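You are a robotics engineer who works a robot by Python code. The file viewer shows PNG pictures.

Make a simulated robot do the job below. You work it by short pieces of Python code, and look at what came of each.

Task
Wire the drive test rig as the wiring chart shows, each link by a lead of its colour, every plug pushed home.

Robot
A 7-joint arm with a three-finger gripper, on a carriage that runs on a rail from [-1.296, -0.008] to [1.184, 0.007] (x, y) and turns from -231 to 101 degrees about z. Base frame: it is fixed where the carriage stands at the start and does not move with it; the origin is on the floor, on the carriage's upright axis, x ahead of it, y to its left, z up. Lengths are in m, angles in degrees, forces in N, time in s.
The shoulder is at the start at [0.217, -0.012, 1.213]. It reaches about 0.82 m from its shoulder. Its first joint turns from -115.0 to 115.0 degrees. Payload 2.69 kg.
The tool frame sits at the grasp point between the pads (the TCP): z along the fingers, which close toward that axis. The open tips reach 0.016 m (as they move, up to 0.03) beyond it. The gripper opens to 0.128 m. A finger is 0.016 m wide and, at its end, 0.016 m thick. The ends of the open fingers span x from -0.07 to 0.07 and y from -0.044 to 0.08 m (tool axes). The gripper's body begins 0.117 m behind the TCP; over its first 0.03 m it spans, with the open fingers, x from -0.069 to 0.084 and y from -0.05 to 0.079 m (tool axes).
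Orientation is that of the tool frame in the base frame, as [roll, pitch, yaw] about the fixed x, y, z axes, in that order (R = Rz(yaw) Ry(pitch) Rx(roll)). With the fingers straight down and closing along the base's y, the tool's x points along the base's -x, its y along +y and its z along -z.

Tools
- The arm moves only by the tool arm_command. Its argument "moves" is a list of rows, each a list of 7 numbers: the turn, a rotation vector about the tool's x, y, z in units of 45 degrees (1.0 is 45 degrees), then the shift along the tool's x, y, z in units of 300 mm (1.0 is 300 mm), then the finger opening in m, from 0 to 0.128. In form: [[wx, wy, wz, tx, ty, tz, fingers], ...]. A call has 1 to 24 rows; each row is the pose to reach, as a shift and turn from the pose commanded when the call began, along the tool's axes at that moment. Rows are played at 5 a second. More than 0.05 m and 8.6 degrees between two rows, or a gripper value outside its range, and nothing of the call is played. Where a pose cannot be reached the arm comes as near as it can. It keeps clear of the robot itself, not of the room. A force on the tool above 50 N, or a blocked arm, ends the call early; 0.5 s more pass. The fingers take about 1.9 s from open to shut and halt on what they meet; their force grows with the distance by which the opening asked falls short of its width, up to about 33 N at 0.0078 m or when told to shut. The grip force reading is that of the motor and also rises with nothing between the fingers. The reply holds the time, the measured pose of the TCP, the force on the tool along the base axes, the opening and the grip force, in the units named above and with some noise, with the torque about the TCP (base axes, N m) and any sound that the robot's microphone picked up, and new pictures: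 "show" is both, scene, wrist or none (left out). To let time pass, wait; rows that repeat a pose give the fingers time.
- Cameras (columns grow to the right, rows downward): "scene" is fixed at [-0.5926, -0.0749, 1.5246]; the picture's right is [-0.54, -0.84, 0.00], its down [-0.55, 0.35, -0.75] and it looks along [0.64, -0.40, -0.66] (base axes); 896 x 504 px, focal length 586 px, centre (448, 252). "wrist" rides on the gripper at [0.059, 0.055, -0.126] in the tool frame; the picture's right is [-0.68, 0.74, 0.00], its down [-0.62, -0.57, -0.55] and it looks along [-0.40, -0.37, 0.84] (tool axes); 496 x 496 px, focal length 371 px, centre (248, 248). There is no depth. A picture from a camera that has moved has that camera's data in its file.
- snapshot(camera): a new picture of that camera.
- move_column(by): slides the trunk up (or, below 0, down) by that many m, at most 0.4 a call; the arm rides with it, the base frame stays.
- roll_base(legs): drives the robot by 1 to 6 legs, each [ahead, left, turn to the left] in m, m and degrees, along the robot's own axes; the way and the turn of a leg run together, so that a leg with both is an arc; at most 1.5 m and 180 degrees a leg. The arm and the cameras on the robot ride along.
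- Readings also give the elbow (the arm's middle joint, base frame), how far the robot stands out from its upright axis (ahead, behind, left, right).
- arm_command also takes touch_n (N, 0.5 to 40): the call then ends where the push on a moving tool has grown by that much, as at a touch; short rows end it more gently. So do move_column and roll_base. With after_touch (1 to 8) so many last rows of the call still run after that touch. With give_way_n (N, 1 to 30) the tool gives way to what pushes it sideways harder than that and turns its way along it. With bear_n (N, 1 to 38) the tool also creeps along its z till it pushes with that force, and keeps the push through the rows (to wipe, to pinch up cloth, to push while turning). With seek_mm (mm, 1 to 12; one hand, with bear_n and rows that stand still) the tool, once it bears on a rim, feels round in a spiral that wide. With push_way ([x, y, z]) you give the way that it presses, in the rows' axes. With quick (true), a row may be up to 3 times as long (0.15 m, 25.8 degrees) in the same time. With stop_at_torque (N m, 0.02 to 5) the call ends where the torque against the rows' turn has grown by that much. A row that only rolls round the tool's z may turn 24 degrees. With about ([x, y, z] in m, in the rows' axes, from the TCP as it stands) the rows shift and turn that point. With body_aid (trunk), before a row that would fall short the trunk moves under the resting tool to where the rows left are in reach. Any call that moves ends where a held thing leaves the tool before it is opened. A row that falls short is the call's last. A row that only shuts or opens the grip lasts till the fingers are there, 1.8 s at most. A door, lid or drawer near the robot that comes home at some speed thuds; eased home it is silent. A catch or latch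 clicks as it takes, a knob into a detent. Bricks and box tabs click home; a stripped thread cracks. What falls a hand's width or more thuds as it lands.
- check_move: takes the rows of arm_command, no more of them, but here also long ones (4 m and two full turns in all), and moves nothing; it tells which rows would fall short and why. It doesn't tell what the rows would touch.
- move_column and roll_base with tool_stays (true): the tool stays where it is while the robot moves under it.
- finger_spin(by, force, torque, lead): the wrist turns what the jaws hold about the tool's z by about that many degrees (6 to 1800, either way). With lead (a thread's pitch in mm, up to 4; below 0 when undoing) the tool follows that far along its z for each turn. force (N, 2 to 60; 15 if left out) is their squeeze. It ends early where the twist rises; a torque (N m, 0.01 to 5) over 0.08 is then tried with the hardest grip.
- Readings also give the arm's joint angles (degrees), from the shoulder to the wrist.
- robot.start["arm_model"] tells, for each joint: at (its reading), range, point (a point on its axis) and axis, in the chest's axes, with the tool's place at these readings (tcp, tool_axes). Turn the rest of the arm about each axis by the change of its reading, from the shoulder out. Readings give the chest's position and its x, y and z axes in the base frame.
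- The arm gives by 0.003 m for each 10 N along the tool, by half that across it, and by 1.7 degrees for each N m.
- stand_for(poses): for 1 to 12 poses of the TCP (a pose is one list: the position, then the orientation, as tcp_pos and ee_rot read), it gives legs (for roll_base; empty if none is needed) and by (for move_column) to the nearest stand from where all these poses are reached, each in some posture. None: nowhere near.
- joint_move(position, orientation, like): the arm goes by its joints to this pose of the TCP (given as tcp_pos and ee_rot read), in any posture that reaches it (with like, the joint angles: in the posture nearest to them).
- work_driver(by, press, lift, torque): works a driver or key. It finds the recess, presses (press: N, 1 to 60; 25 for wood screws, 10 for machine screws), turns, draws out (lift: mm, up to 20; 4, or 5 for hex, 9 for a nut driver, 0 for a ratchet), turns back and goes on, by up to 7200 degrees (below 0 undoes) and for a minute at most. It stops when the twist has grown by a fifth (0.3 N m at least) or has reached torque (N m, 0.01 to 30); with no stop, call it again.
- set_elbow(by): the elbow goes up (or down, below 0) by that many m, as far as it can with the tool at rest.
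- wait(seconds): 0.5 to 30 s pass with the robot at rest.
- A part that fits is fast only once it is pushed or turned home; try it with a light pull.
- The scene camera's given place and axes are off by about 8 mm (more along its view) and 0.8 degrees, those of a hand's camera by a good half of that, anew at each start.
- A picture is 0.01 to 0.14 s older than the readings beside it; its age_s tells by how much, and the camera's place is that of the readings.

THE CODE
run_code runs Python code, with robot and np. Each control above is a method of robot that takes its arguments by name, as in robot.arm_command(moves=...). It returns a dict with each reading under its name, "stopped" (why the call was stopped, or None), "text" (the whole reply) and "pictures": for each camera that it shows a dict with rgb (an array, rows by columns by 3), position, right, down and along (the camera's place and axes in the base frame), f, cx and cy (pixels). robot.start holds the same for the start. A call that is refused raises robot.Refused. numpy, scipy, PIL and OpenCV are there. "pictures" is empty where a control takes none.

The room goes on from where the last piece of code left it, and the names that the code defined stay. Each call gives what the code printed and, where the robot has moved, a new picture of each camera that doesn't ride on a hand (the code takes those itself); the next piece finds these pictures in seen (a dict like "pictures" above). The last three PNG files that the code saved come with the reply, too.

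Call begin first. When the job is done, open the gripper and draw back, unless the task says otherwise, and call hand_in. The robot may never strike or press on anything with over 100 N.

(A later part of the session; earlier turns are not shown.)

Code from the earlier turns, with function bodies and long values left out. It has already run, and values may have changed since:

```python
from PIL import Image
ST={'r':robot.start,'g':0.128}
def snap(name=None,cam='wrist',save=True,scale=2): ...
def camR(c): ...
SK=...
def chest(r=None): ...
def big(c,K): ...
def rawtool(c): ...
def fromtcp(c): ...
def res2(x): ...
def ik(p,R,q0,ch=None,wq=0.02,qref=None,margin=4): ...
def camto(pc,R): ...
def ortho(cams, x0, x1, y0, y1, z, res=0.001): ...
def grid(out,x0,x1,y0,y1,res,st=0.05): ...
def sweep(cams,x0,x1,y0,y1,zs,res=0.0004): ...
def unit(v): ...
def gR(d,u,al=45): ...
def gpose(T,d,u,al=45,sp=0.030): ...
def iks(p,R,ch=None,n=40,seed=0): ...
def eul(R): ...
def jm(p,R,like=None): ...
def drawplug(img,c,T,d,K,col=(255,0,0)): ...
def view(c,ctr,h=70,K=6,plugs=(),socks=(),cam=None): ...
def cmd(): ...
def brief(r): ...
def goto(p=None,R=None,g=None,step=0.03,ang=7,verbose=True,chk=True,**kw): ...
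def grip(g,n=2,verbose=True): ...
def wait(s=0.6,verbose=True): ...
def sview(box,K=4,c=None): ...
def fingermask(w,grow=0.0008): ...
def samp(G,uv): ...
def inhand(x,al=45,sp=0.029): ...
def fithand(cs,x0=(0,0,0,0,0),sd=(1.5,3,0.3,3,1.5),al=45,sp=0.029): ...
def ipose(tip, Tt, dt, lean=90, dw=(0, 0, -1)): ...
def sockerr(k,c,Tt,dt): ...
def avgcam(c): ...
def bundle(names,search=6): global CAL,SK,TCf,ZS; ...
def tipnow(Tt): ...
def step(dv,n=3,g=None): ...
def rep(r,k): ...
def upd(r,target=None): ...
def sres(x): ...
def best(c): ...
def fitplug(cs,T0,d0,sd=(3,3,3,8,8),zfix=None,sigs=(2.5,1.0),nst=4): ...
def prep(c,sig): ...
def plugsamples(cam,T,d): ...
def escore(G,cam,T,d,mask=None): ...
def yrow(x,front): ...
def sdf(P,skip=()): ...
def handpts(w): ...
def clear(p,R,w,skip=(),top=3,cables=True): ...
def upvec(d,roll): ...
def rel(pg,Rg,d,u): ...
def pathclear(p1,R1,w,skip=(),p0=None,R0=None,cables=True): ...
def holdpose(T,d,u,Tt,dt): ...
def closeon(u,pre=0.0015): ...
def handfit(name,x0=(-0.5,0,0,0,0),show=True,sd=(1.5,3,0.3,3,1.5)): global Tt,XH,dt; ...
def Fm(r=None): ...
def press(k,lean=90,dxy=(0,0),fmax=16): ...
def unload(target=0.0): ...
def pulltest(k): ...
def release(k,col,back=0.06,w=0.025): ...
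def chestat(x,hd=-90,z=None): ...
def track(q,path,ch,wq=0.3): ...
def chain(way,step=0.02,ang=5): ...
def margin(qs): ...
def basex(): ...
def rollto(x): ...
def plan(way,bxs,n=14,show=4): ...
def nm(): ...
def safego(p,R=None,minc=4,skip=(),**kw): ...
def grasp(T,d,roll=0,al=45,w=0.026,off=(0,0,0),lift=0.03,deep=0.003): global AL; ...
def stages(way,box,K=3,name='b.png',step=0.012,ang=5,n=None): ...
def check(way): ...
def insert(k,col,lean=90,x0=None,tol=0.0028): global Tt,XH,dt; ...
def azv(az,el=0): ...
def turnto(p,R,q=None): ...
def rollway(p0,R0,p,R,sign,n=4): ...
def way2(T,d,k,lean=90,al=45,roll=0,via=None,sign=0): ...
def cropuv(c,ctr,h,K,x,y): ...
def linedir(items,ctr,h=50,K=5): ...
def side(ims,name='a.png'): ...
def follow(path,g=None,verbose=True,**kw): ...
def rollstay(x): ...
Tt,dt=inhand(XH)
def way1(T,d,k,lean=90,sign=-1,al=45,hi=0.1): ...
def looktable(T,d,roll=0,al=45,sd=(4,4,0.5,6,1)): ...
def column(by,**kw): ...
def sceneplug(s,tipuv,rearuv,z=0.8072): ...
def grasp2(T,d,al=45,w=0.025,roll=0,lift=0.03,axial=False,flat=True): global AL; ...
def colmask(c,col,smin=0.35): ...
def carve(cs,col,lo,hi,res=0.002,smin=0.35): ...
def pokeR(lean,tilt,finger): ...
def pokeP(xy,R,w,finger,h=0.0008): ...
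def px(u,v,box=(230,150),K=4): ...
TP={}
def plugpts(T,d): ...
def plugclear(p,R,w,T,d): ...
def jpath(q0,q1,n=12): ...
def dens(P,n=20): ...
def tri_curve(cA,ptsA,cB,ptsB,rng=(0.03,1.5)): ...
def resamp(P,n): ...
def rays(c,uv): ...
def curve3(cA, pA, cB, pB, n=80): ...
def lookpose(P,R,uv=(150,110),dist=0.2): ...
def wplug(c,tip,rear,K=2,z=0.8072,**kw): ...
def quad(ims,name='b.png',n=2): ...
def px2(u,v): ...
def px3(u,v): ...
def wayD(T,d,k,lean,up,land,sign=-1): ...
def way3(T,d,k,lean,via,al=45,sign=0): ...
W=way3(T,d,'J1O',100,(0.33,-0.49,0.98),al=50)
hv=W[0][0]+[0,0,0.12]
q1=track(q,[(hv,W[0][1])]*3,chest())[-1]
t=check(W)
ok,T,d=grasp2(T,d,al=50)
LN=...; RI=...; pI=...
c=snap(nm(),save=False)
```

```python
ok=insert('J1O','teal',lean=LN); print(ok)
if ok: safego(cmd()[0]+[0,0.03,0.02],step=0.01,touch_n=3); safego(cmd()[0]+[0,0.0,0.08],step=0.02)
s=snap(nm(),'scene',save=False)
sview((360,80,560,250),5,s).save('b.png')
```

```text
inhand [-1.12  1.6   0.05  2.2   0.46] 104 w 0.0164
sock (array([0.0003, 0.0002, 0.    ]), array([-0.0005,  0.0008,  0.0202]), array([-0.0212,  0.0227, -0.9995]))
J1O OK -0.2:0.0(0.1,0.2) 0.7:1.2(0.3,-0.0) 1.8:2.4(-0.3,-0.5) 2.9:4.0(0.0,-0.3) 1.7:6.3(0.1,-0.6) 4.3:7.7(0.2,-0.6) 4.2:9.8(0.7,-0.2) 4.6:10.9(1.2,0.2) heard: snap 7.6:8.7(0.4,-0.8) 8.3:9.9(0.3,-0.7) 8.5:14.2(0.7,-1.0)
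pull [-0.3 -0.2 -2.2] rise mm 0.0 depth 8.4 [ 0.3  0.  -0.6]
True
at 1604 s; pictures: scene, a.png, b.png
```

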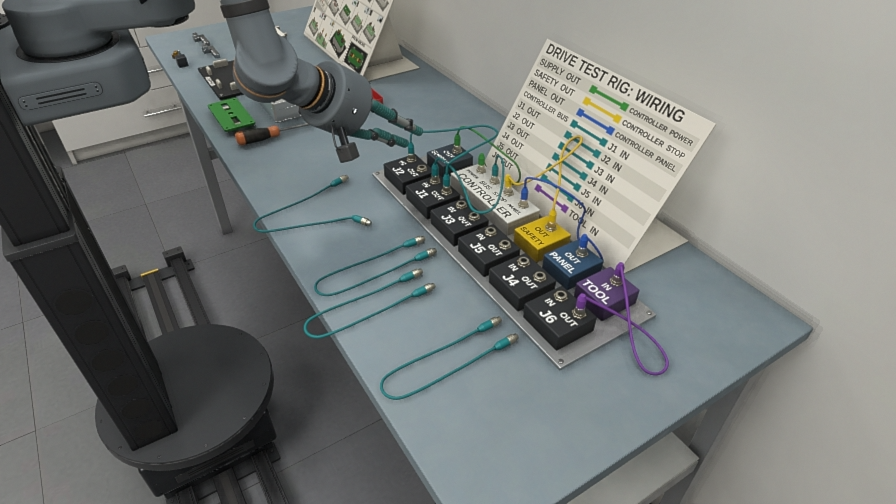

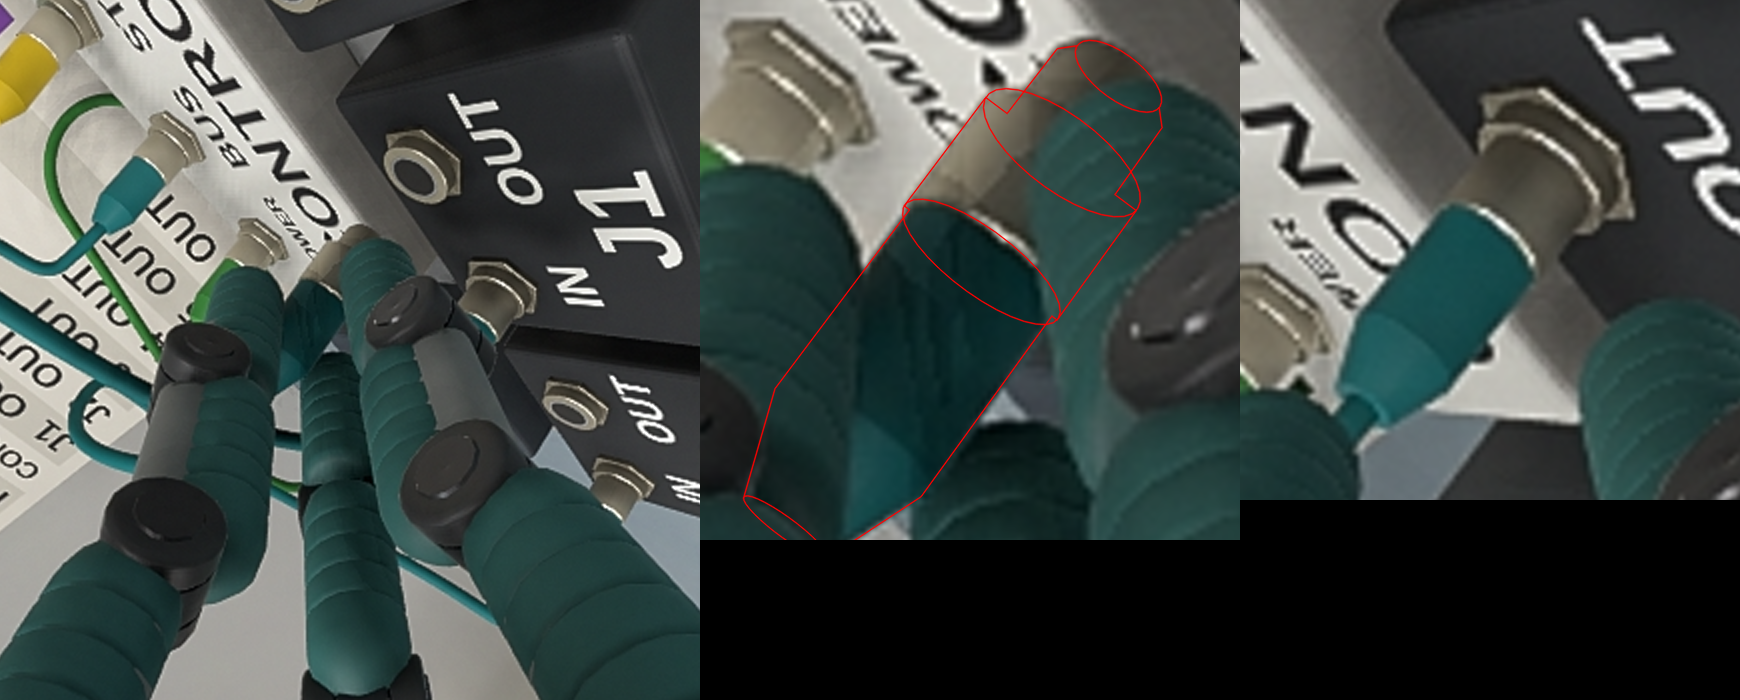

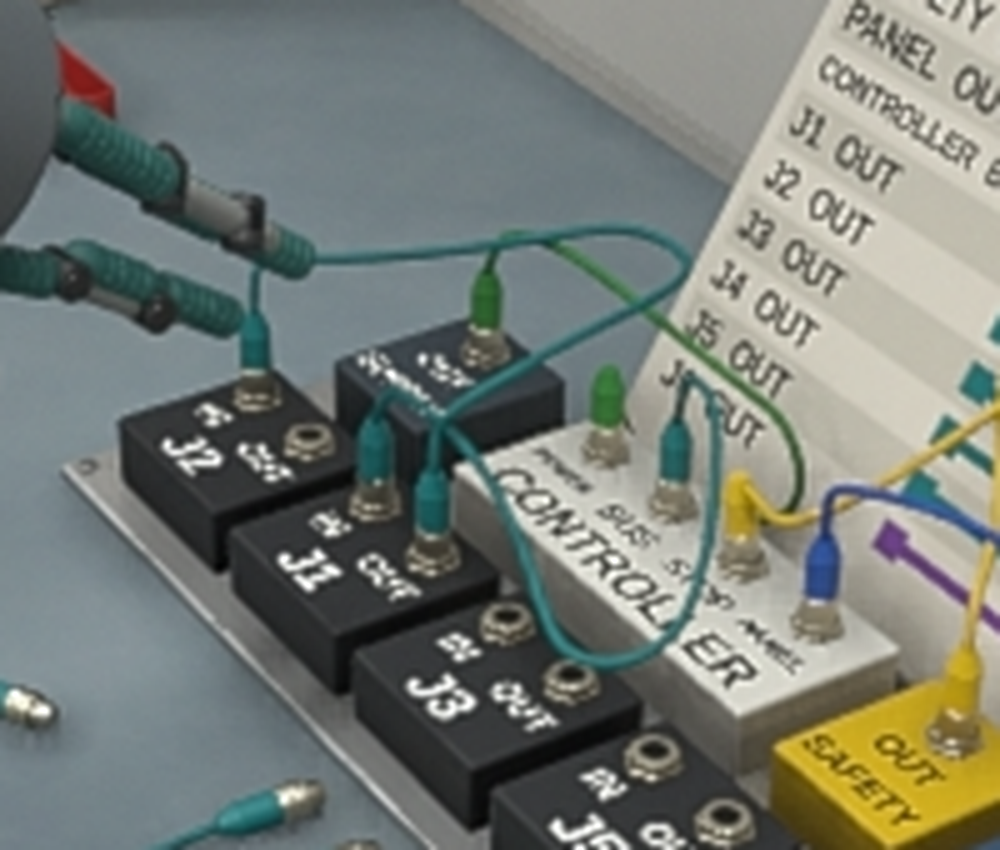

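```python
AL=45;SP=0.029; T_,d_=inhand([-1,0,0,0,0],45,SP)
T,d=fitplug([s],*TP['T2b'],sd=(3,3,0.3,6,0.7),sigs=(1.5,0.8)); T=T+[-0.003,0,0]
W=wayD(T,d,'J2O',70,(0.42,-0.42),(0.49,-0.38)); bx,q=plan(W,[0.75,0.8,0.85,0.9],n=14)
grip(0.06,1,False)
safego(np.array([0.2,-0.47,1.08]),step=0.02)
rollto(bx)
hv=W[0][0]+[0,0,0.09]
q1=track(q,[(hv,W[0][1])]*3,chest())[-1]; print(q1.round(),ST['r']['joint angles'])
for o in jpath(ST['r']['joint angles'],q1,7): print(*o)
```

```text
fit [ 0.4297 -0.4648  0.8072] [ 0.2935 -0.9559 -0.0005] az -72.9 el -0.0 [ 2.8  0.5  0.   0.3 -0.1] 122
plan 27 0.85 [  39.   43.   56.   96. -104.  -65.  142.] [71. 30. 39. 32. 55. 99. 30.] 5
plan 23 0.85 [  36.   46.   57.   94. -105.  -66.  143.] [73. 26. 41. 36. 55. 98. 28.] 5
plan 20 0.8 [  32.   51.   52.  107. -101.  -61.  132.] [ 80.  23.  35.  24.  56. 103.  39.] 5
plan 16 0.8 [  29.   55.   53.  105. -103.  -62.  134.] [ 82.  19.  37.  28.  56. 102.  37.] 5
base [0.8489, 0.0089, -90.5] [0.498, -0.4675, 1.0812] None
[  41.   40.   42.   99. -107.  -72.  156.] [18.6, 63.2, 39.0, 115.5, -91.9, -67.0, -40.5]
[ 0.5  -0.47  1.08] [ 0.59 -0.23  1.45] [ 0.46 -0.25  1.25] (224.9, 'skJ2I', 'Atip')
[ 0.48 -0.46  1.08] [ 0.58 -0.23  1.45] [ 0.44 -0.25  1.26] (212.8, 'skJ2I', 'Btip')
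[ 0.47 -0.46  1.08] [ 0.57 -0.23  1.44] [ 0.42 -0.25  1.26] (206.3, 'skJ2I', 'Btip')
[ 0.46 -0.45  1.08] [ 0.56 -0.22  1.44] [ 0.41 -0.25  1.26] (208.6, 'skJ2I', 'Btip')
[ 0.44 -0.44  1.08] [ 0.55 -0.22  1.44] [ 0.39 -0.24  1.27] (215.9, 'J2', 'Btip')
[ 0.43 -0.44  1.08] [ 0.54 -0.21  1.44] [ 0.37 -0.24  1.27] (212.4, 'skJ2I', 'Ctip')
[ 0.41 -0.43  1.08] [ 0.53 -0.21  1.44] [ 0.36 -0.24  1.28] (214.8, 'skJ2I', 'Ctip')
at 1609 s; pictures: scene
```

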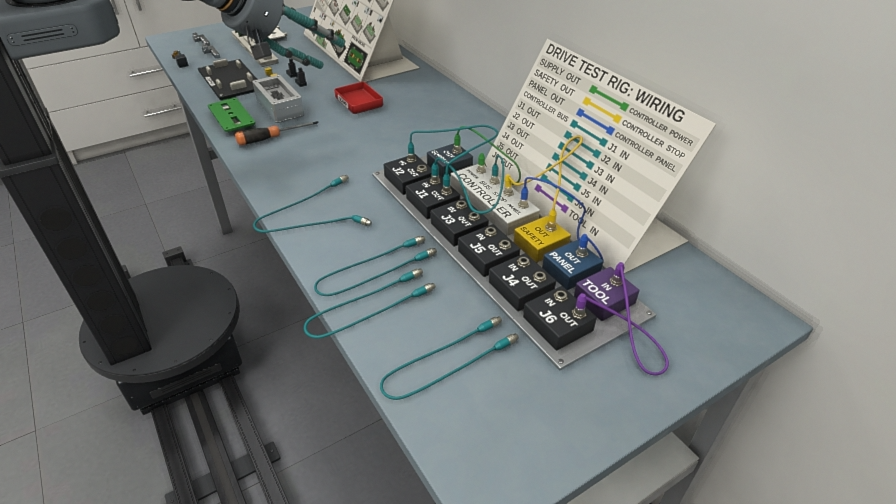

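```python
jm(hv,W[0][1],q1)
t=check(W); print(t)
safego(*W[0],step=0.025)
T,d=looktable(T,d,sd=(3,3,0.3,5,0.7))
if t.startswith('every'):
    ok,T,d=grasp2(T,d); print(ok)
sview((230,110,410,250),5).save('b.png')
```

```text
t 1612.5 p [0.4157, -0.4259, 1.081] rot [135.2, -0.1, 16.8] F [0.3, -1.4, 0.8] T [0.01, 0.0, 0.01] w 0.0598 gf 0.0
[43.5, 35.8, 41.1, 100.5, -106.4, -70.1, 155.1]
every row is in reach
fit [ 0.426  -0.4656  0.8071] [ 0.2308 -0.973  -0.0011] az -76.7 el -0.1 [ 0.7 -0.4 -0.   3.7 -0. ] 140
fit [ 0.4255 -0.4652  0.807 ] [ 0.2209 -0.9753 -0.0037] az -77.2 el -0.2 [-0.5  0.3 -0.1  0.6 -0.2] 116
fit [ 0.4258 -0.4657  0.8072] [ 0.2431 -0.97   -0.0002] az -75.9 el -0.0 [ 0.6  0.2 -0.  -1.3 -0. ] 115
cage [4.5 1.1 0.9] moved 0.7 mm 1.3 deg
  touch: stopped in row 5: the force on the tool changed by as much a [0.4179, -0.4244, 0.8333]
t 1629.5 p [0.4167, -0.4244, 0.8316] rot [134.8, 0.1, 13.0] F [0.07, -0.17, 2.6] T [-0.03, 0.0, 0.03] w 0.0162 gf 26.4
rel [ 2.4 -0.8  1.6] [ 0.7 -1.1  0.5]
inhand [-1.08  0.37  0.03  0.74 -0.27] 103 w 0.0162
True
at 1633 s; pictures: scene, a.png, b.png
```

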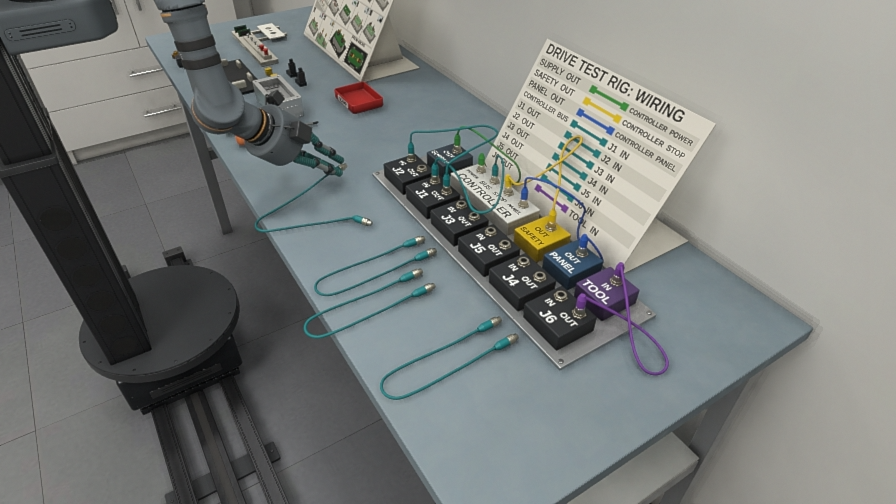

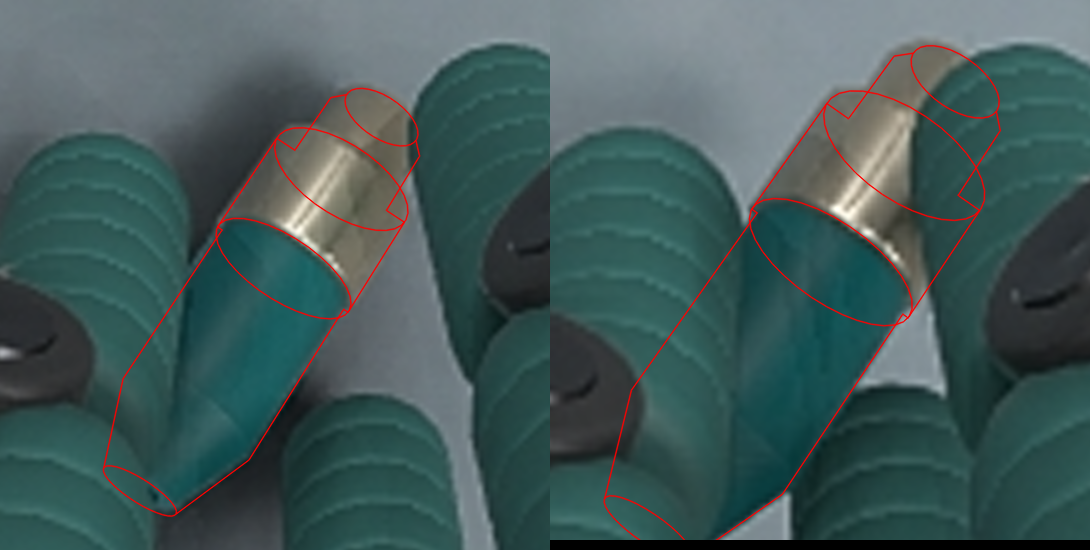

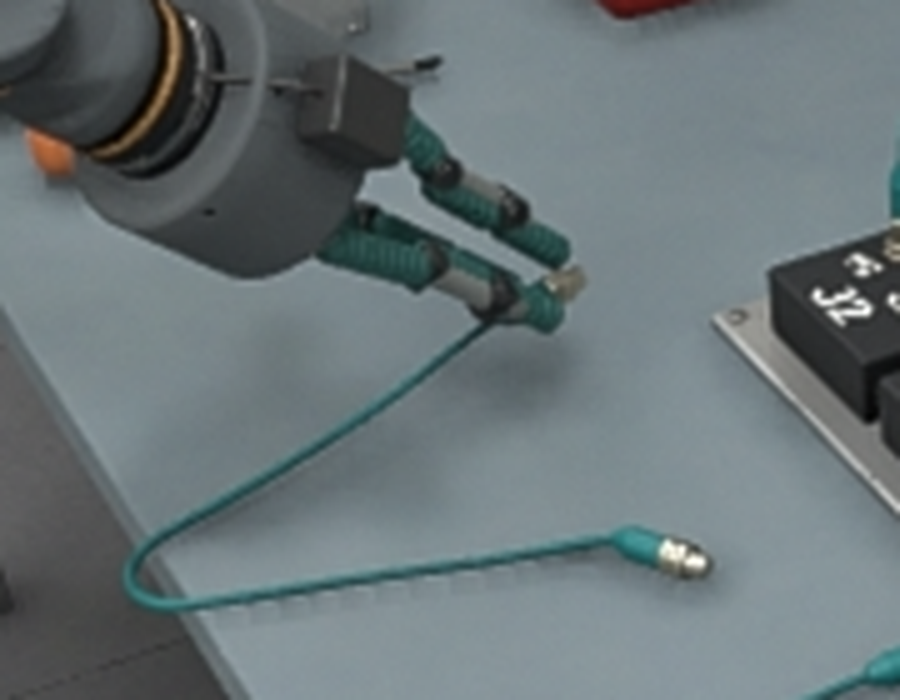

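```python
LN=70
pI,RI=ipose(SK['J2O']+[0,0,0.02],Tt,dt,LN)
p0,R0=cmd(); a=np.array([0.42,-0.44,1.04])
way=[(np.array([0.41,-0.44,0.95]),R0),(a,R0)]+rollway(a,R0,np.array([0.44,-0.43,1.09]),RI,-1,3)+[(np.array([0.44,-0.43,1.23]),RI)]
print(check(way))
stages(way,(220,0,440,260),2)
print(Fm(ST['r']),ST['r']['joint angles'])
```

```text
every row is in reach
[ 0.06  0.02 -0.54] [1.8, 82.8, 17.0, 105.5, -107.0, -59.3, 5.4]
at 1654 s; pictures: scene, b.png
```

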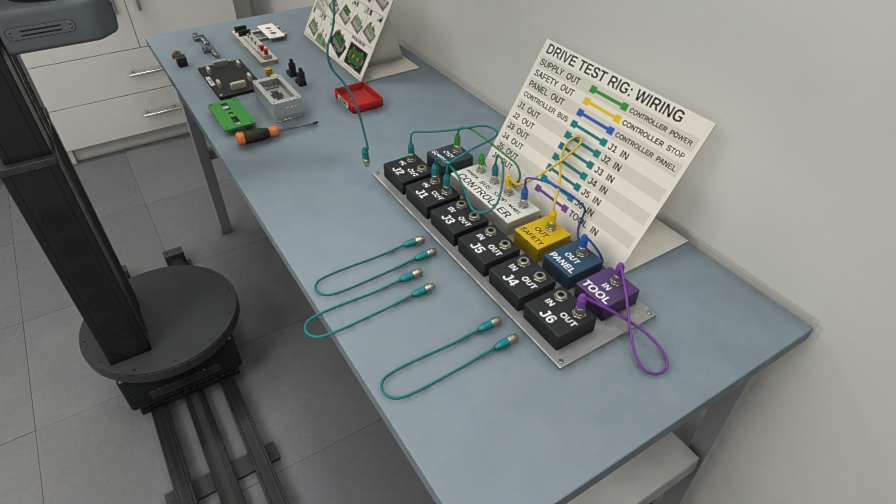

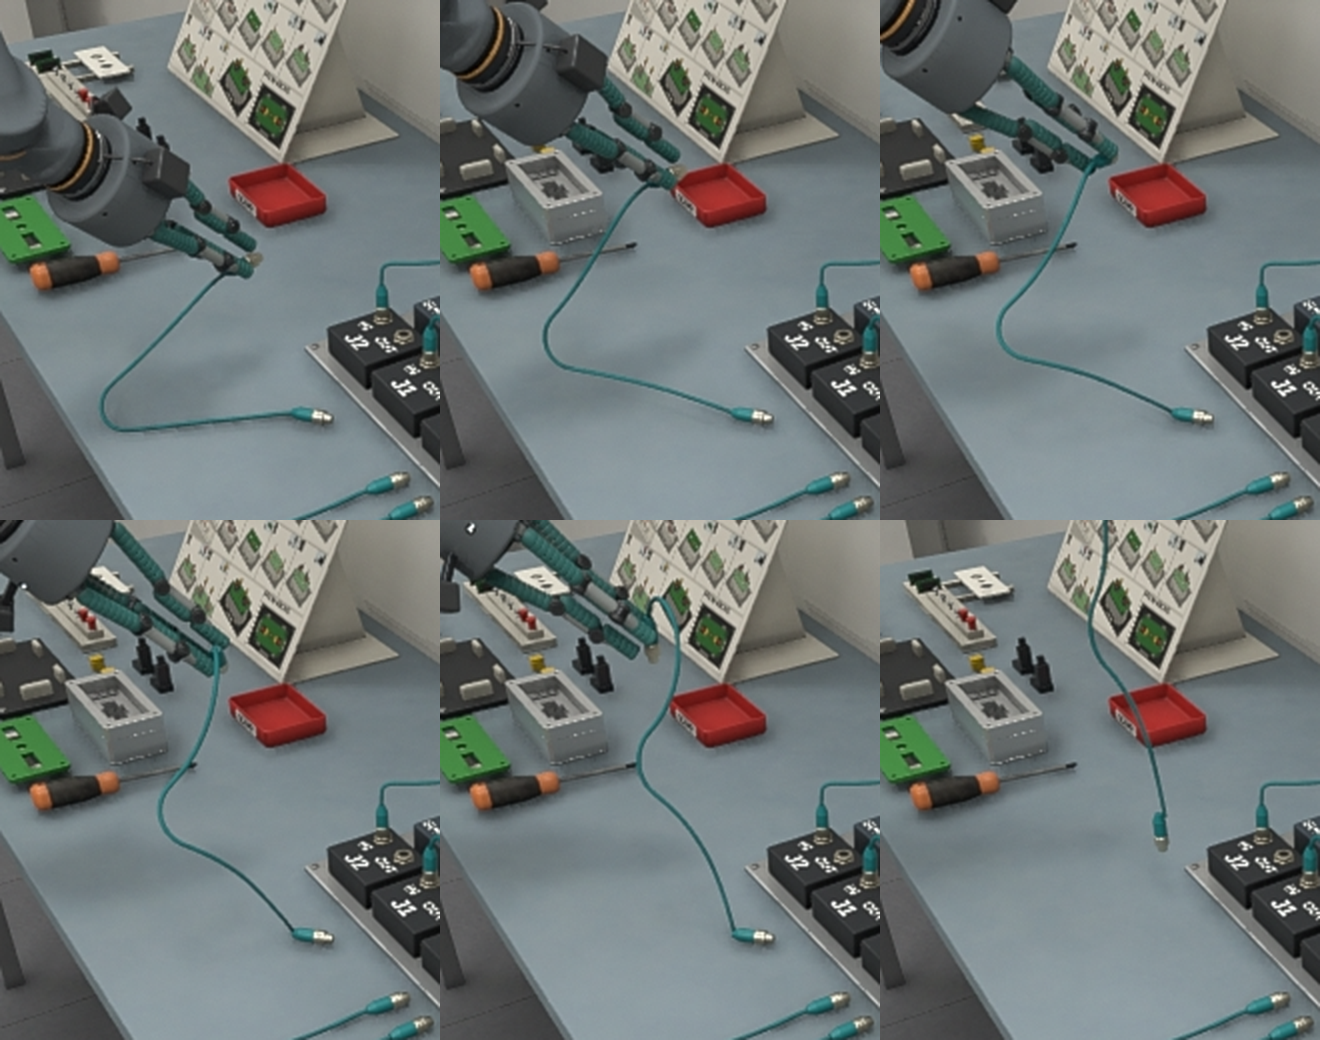

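```python
wait(2,False)
way=[(np.array(p),RI) for p in [(0.49,-0.34,1.19),(0.49,-0.34,1.16),(0.47,-0.38,1.135),(0.445,-0.43,1.10),(0.41,-0.48,1.05),(0.375,-0.52,0.99)]]
print(check(way+[(pI,RI)]))
stages(way,(230,30,450,250),3,step=0.008)
print(Fm(ST['r']),ST['r']['joint angles'])
```

```text
every row is in reach
[ 0.22  0.32 -0.66] [-0.8, 73.8, 60.6, 87.0, -80.8, -40.5, -31.5]
at 1677 s; pictures: scene, b.png
```

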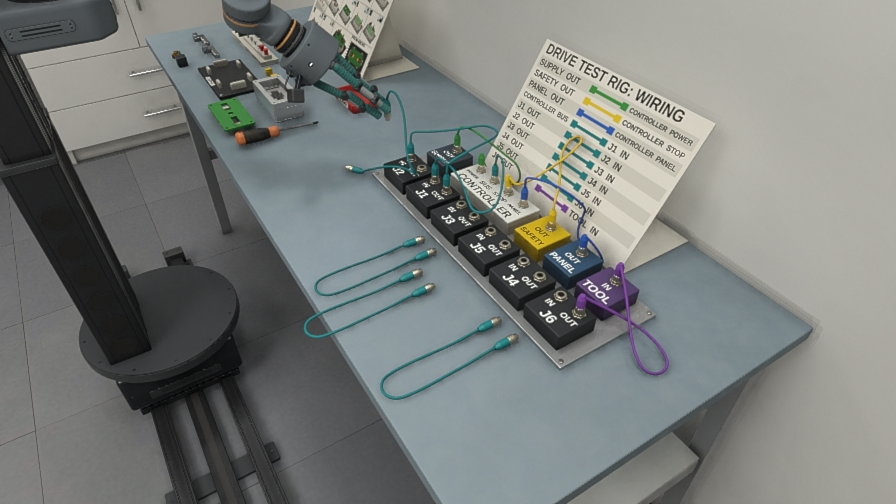

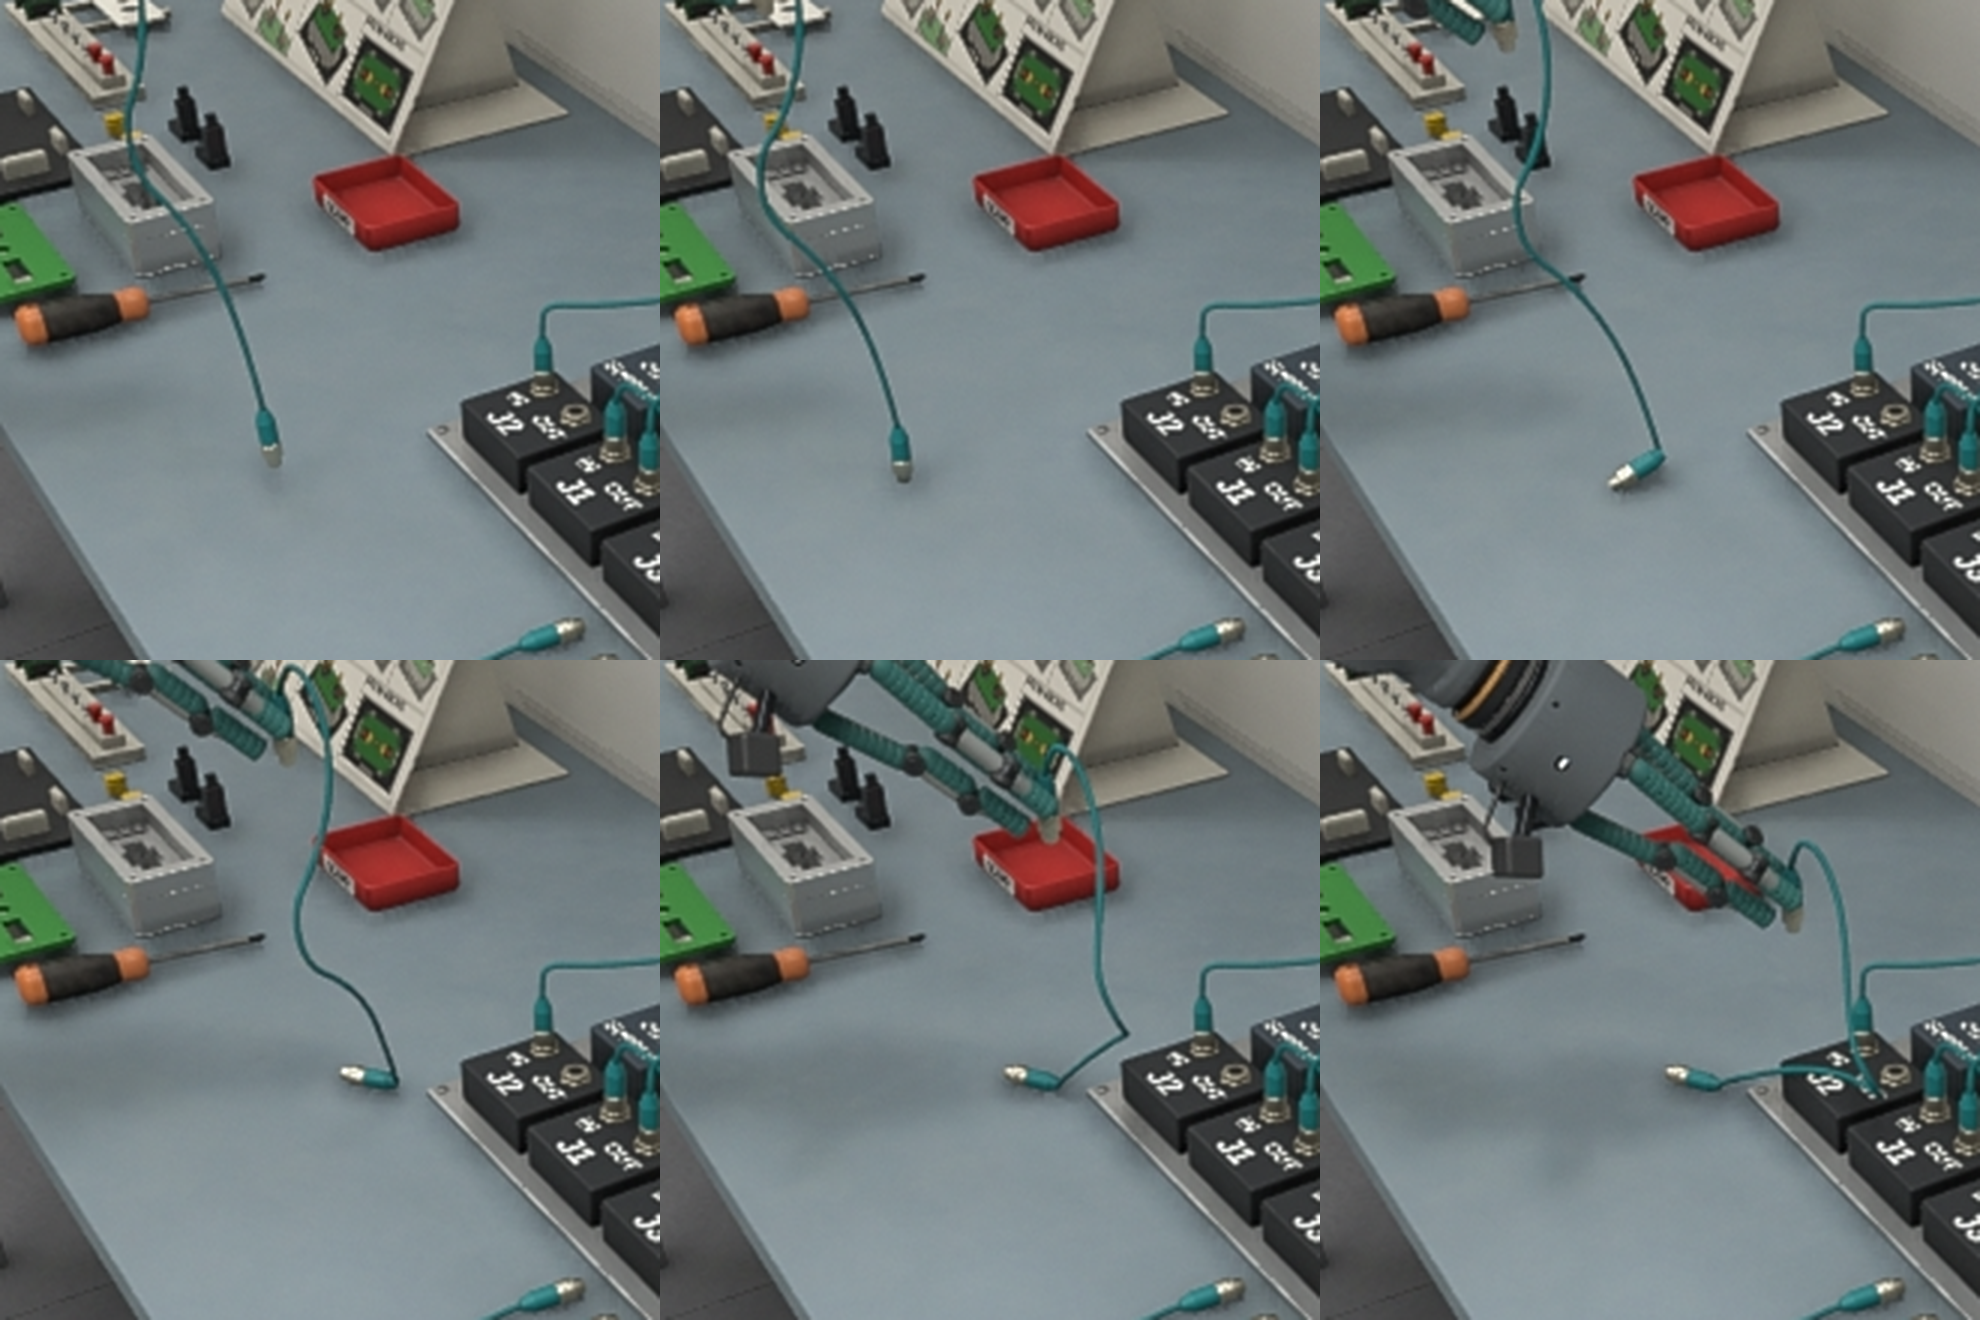

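```python
way=[(np.array([0.36,-0.50,0.935]),RI),(pI+[0.005,0.05,0.01],RI)]
stages(way,(300,70,500,230),4,step=0.008)
print(Fm(ST['r']),ST['r']['joint angles'])
c=snap(nm(),save=False); Image.fromarray(big(c,2)).save('a.png')
```

```text
[-0.08  0.06 -0.17] [9.1, 64.6, 74.7, 73.7, -80.3, -41.2, -32.7]
at 1685 s; pictures: scene, b.png, a.png
```

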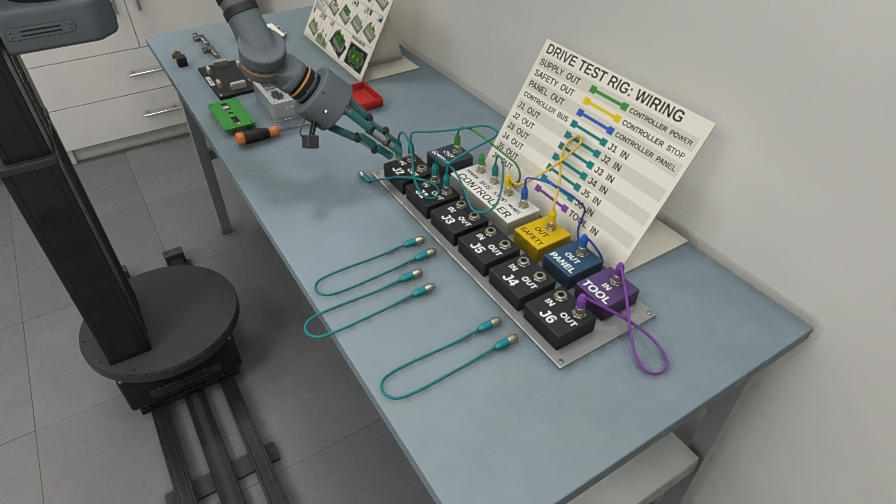

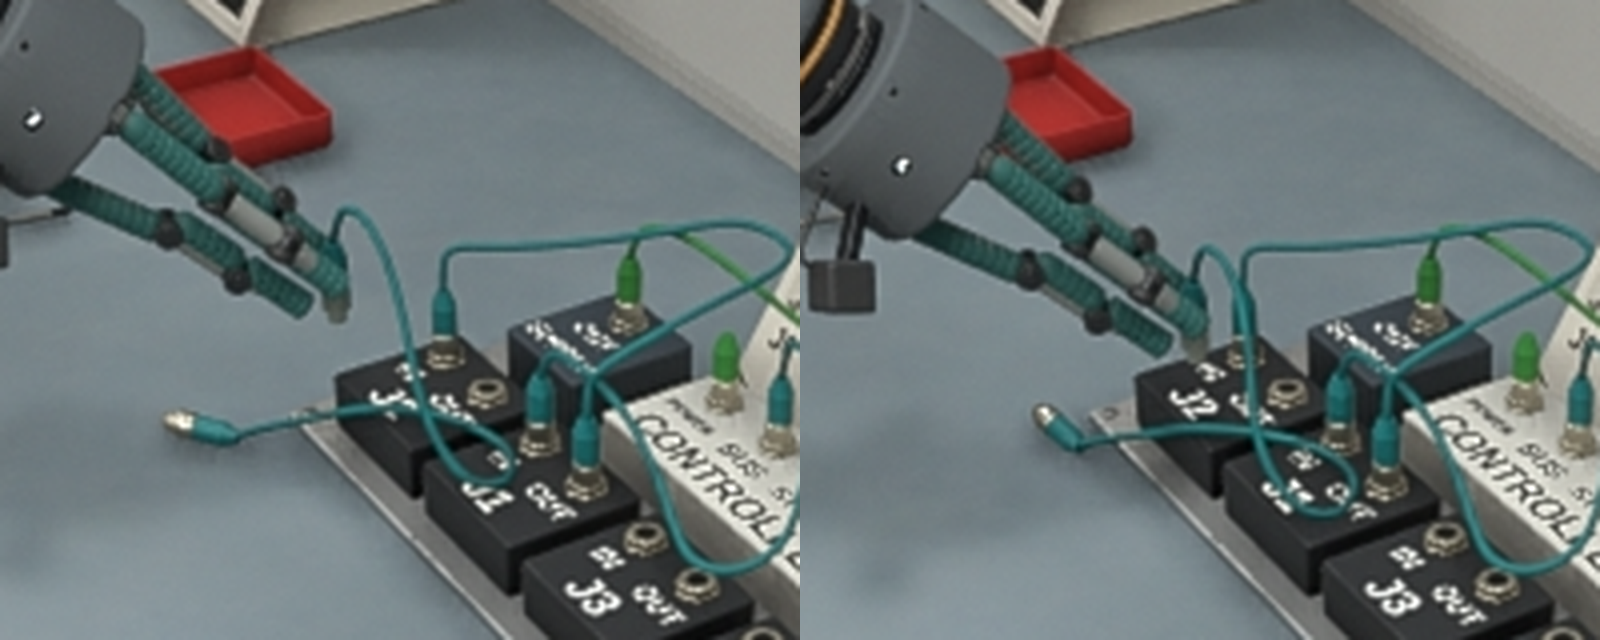

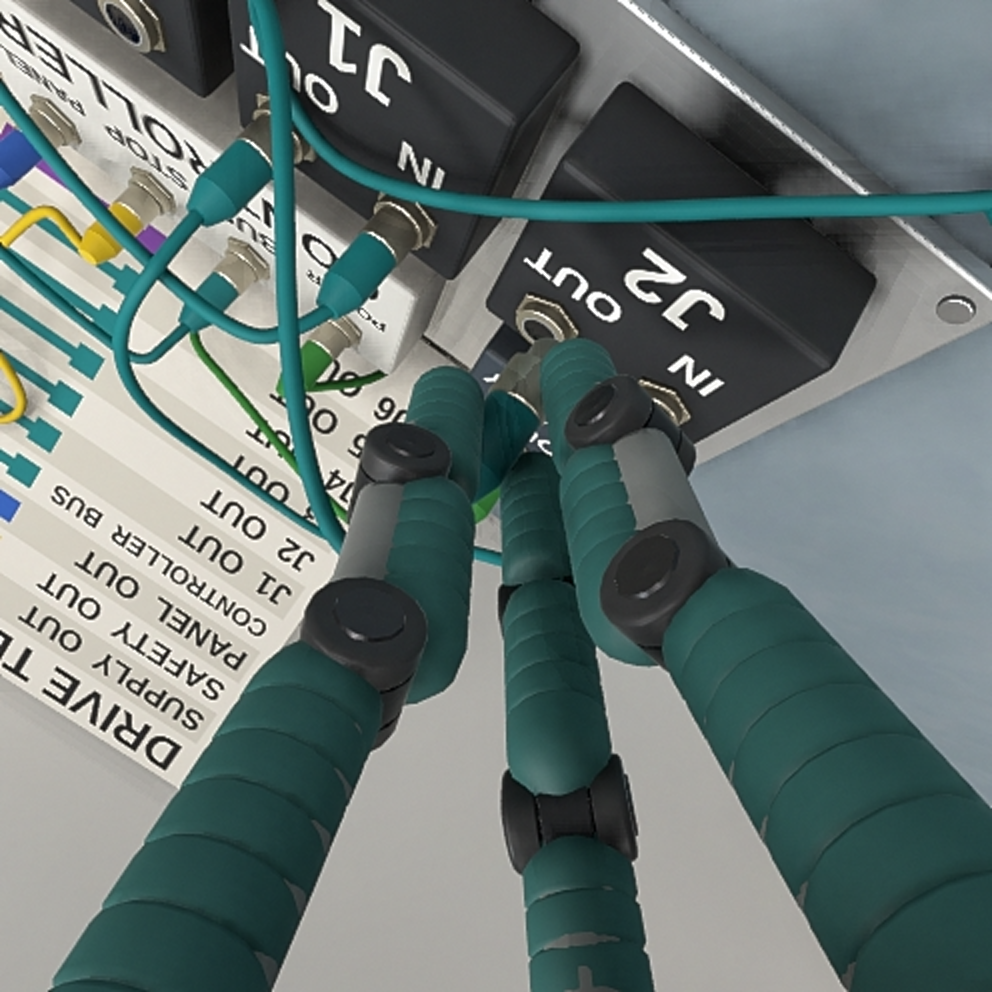

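```python
LN=100
pI,RI=ipose(SK['J2O']+[0,0,0.02],Tt,dt,LN)
p0,R0=cmd()
way=[(np.array([0.36,-0.46,0.97]),R0),(np.array([0.41,-0.42,0.96]),RI),(np.array([0.46,-0.39,0.94]),RI)]
print(check(way))
stages(way,(240,70,460,250),3,step=0.008)
print(Fm(ST['r']),ST['r']['joint angles'])
```

```text
every row is in reach
[-0.44  0.07 -0.24] [11.8, 80.2, 65.3, 94.5, -102.0, -61.8, -49.0]
at 1696 s; pictures: scene, b.png
```

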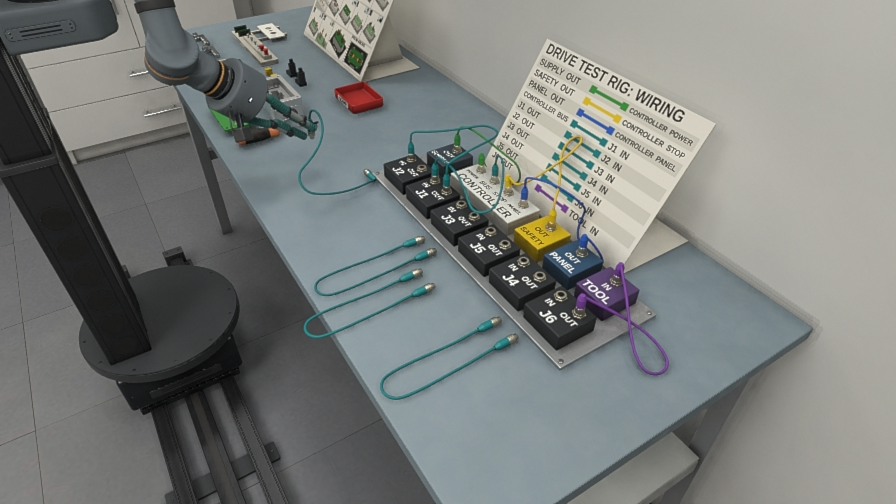

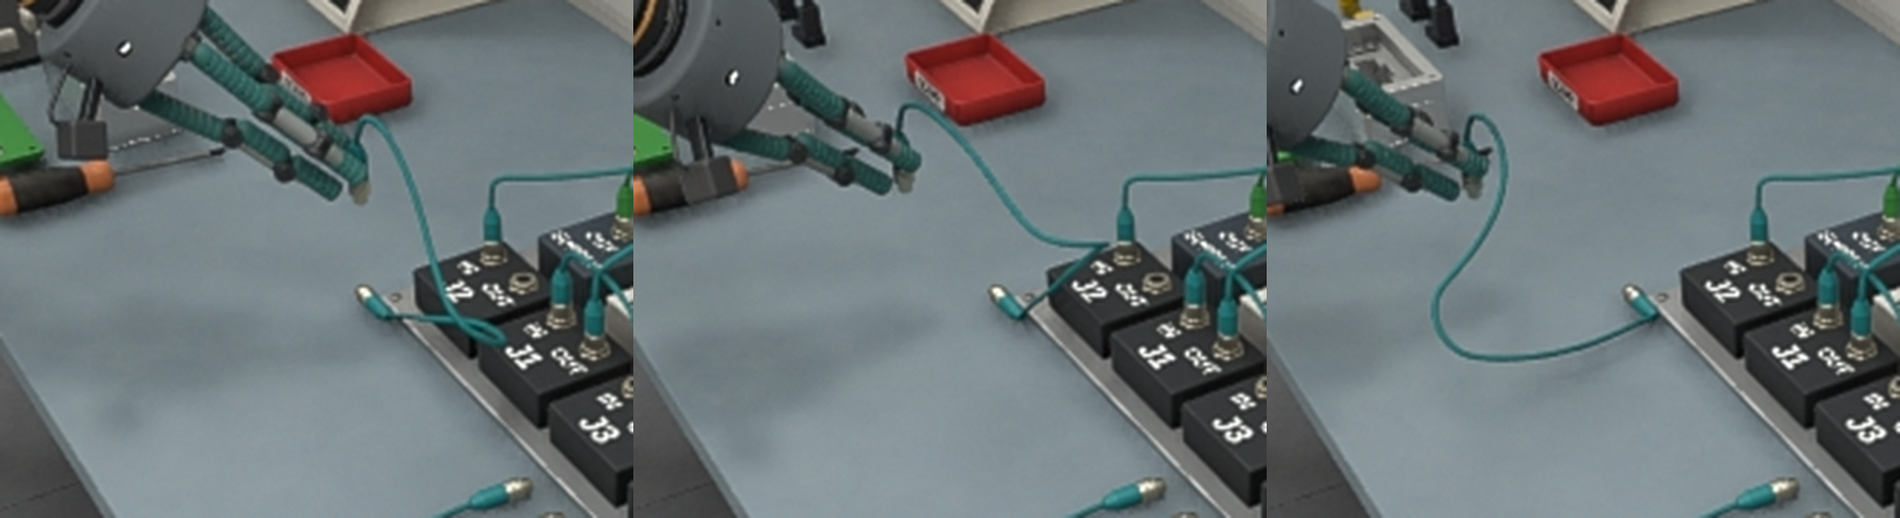

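```python
p0,R0=cmd()
_,R7=ipose(SK['J2O'],Tt,dt,70)
way=[(np.array([0.47,-0.46,1.06]),R7),(np.array([0.48,-0.47,1.2]),R7),(np.array([0.62,-0.43,1.19]),R7)]
w2=[(np.array(p),R7) for p in [(0.63,-0.42,1.16),(0.59,-0.44,1.125),(0.55,-0.46,1.07),(0.50,-0.48,1.0),(0.42,-0.51,0.96)]]
print(check(way+w2+[(pI,RI)]))
stages(way,(230,0,450,220),3,step=0.012)
print(Fm(ST['r']),ST['r']['joint angles'])
```

```text
every row is in reach
[-0.18 -0.19 -0.24] [-17.3, 96.8, -0.9, 140.8, -93.1, -46.5, -18.6]
at 1709 s; pictures: scene, b.png
```

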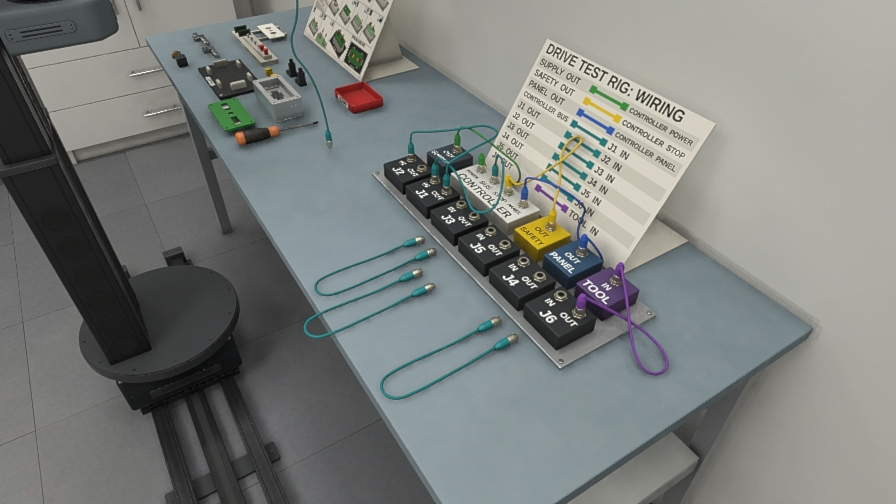

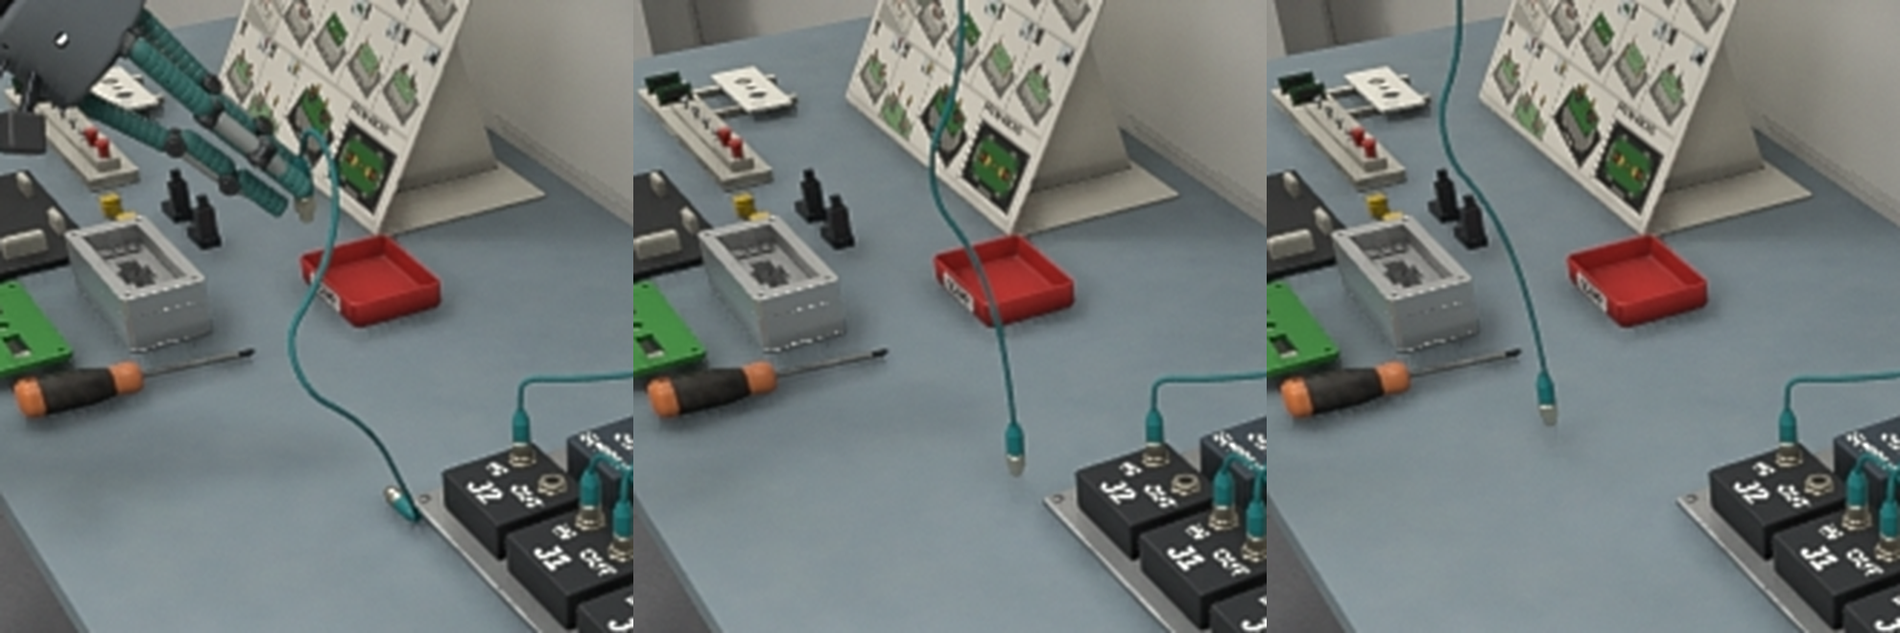

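```python
w2=[(np.array(p),R7) for p in [(0.63,-0.40,1.16),(0.595,-0.40,1.125),(0.56,-0.41,1.07),(0.50,-0.44,1.0),(0.42,-0.48,0.96),(0.36,-0.51,0.93)]]
stages(w2,(250,40,470,220),3,step=0.008)
print(Fm(ST['r']),ST['r']['joint angles'])
```

```text
[ 0.14 -0.08 -0.15] [3.9, 70.7, 71.1, 81.4, -74.8, -41.8, -40.0]
at 1730 s; pictures: scene, b.png
```

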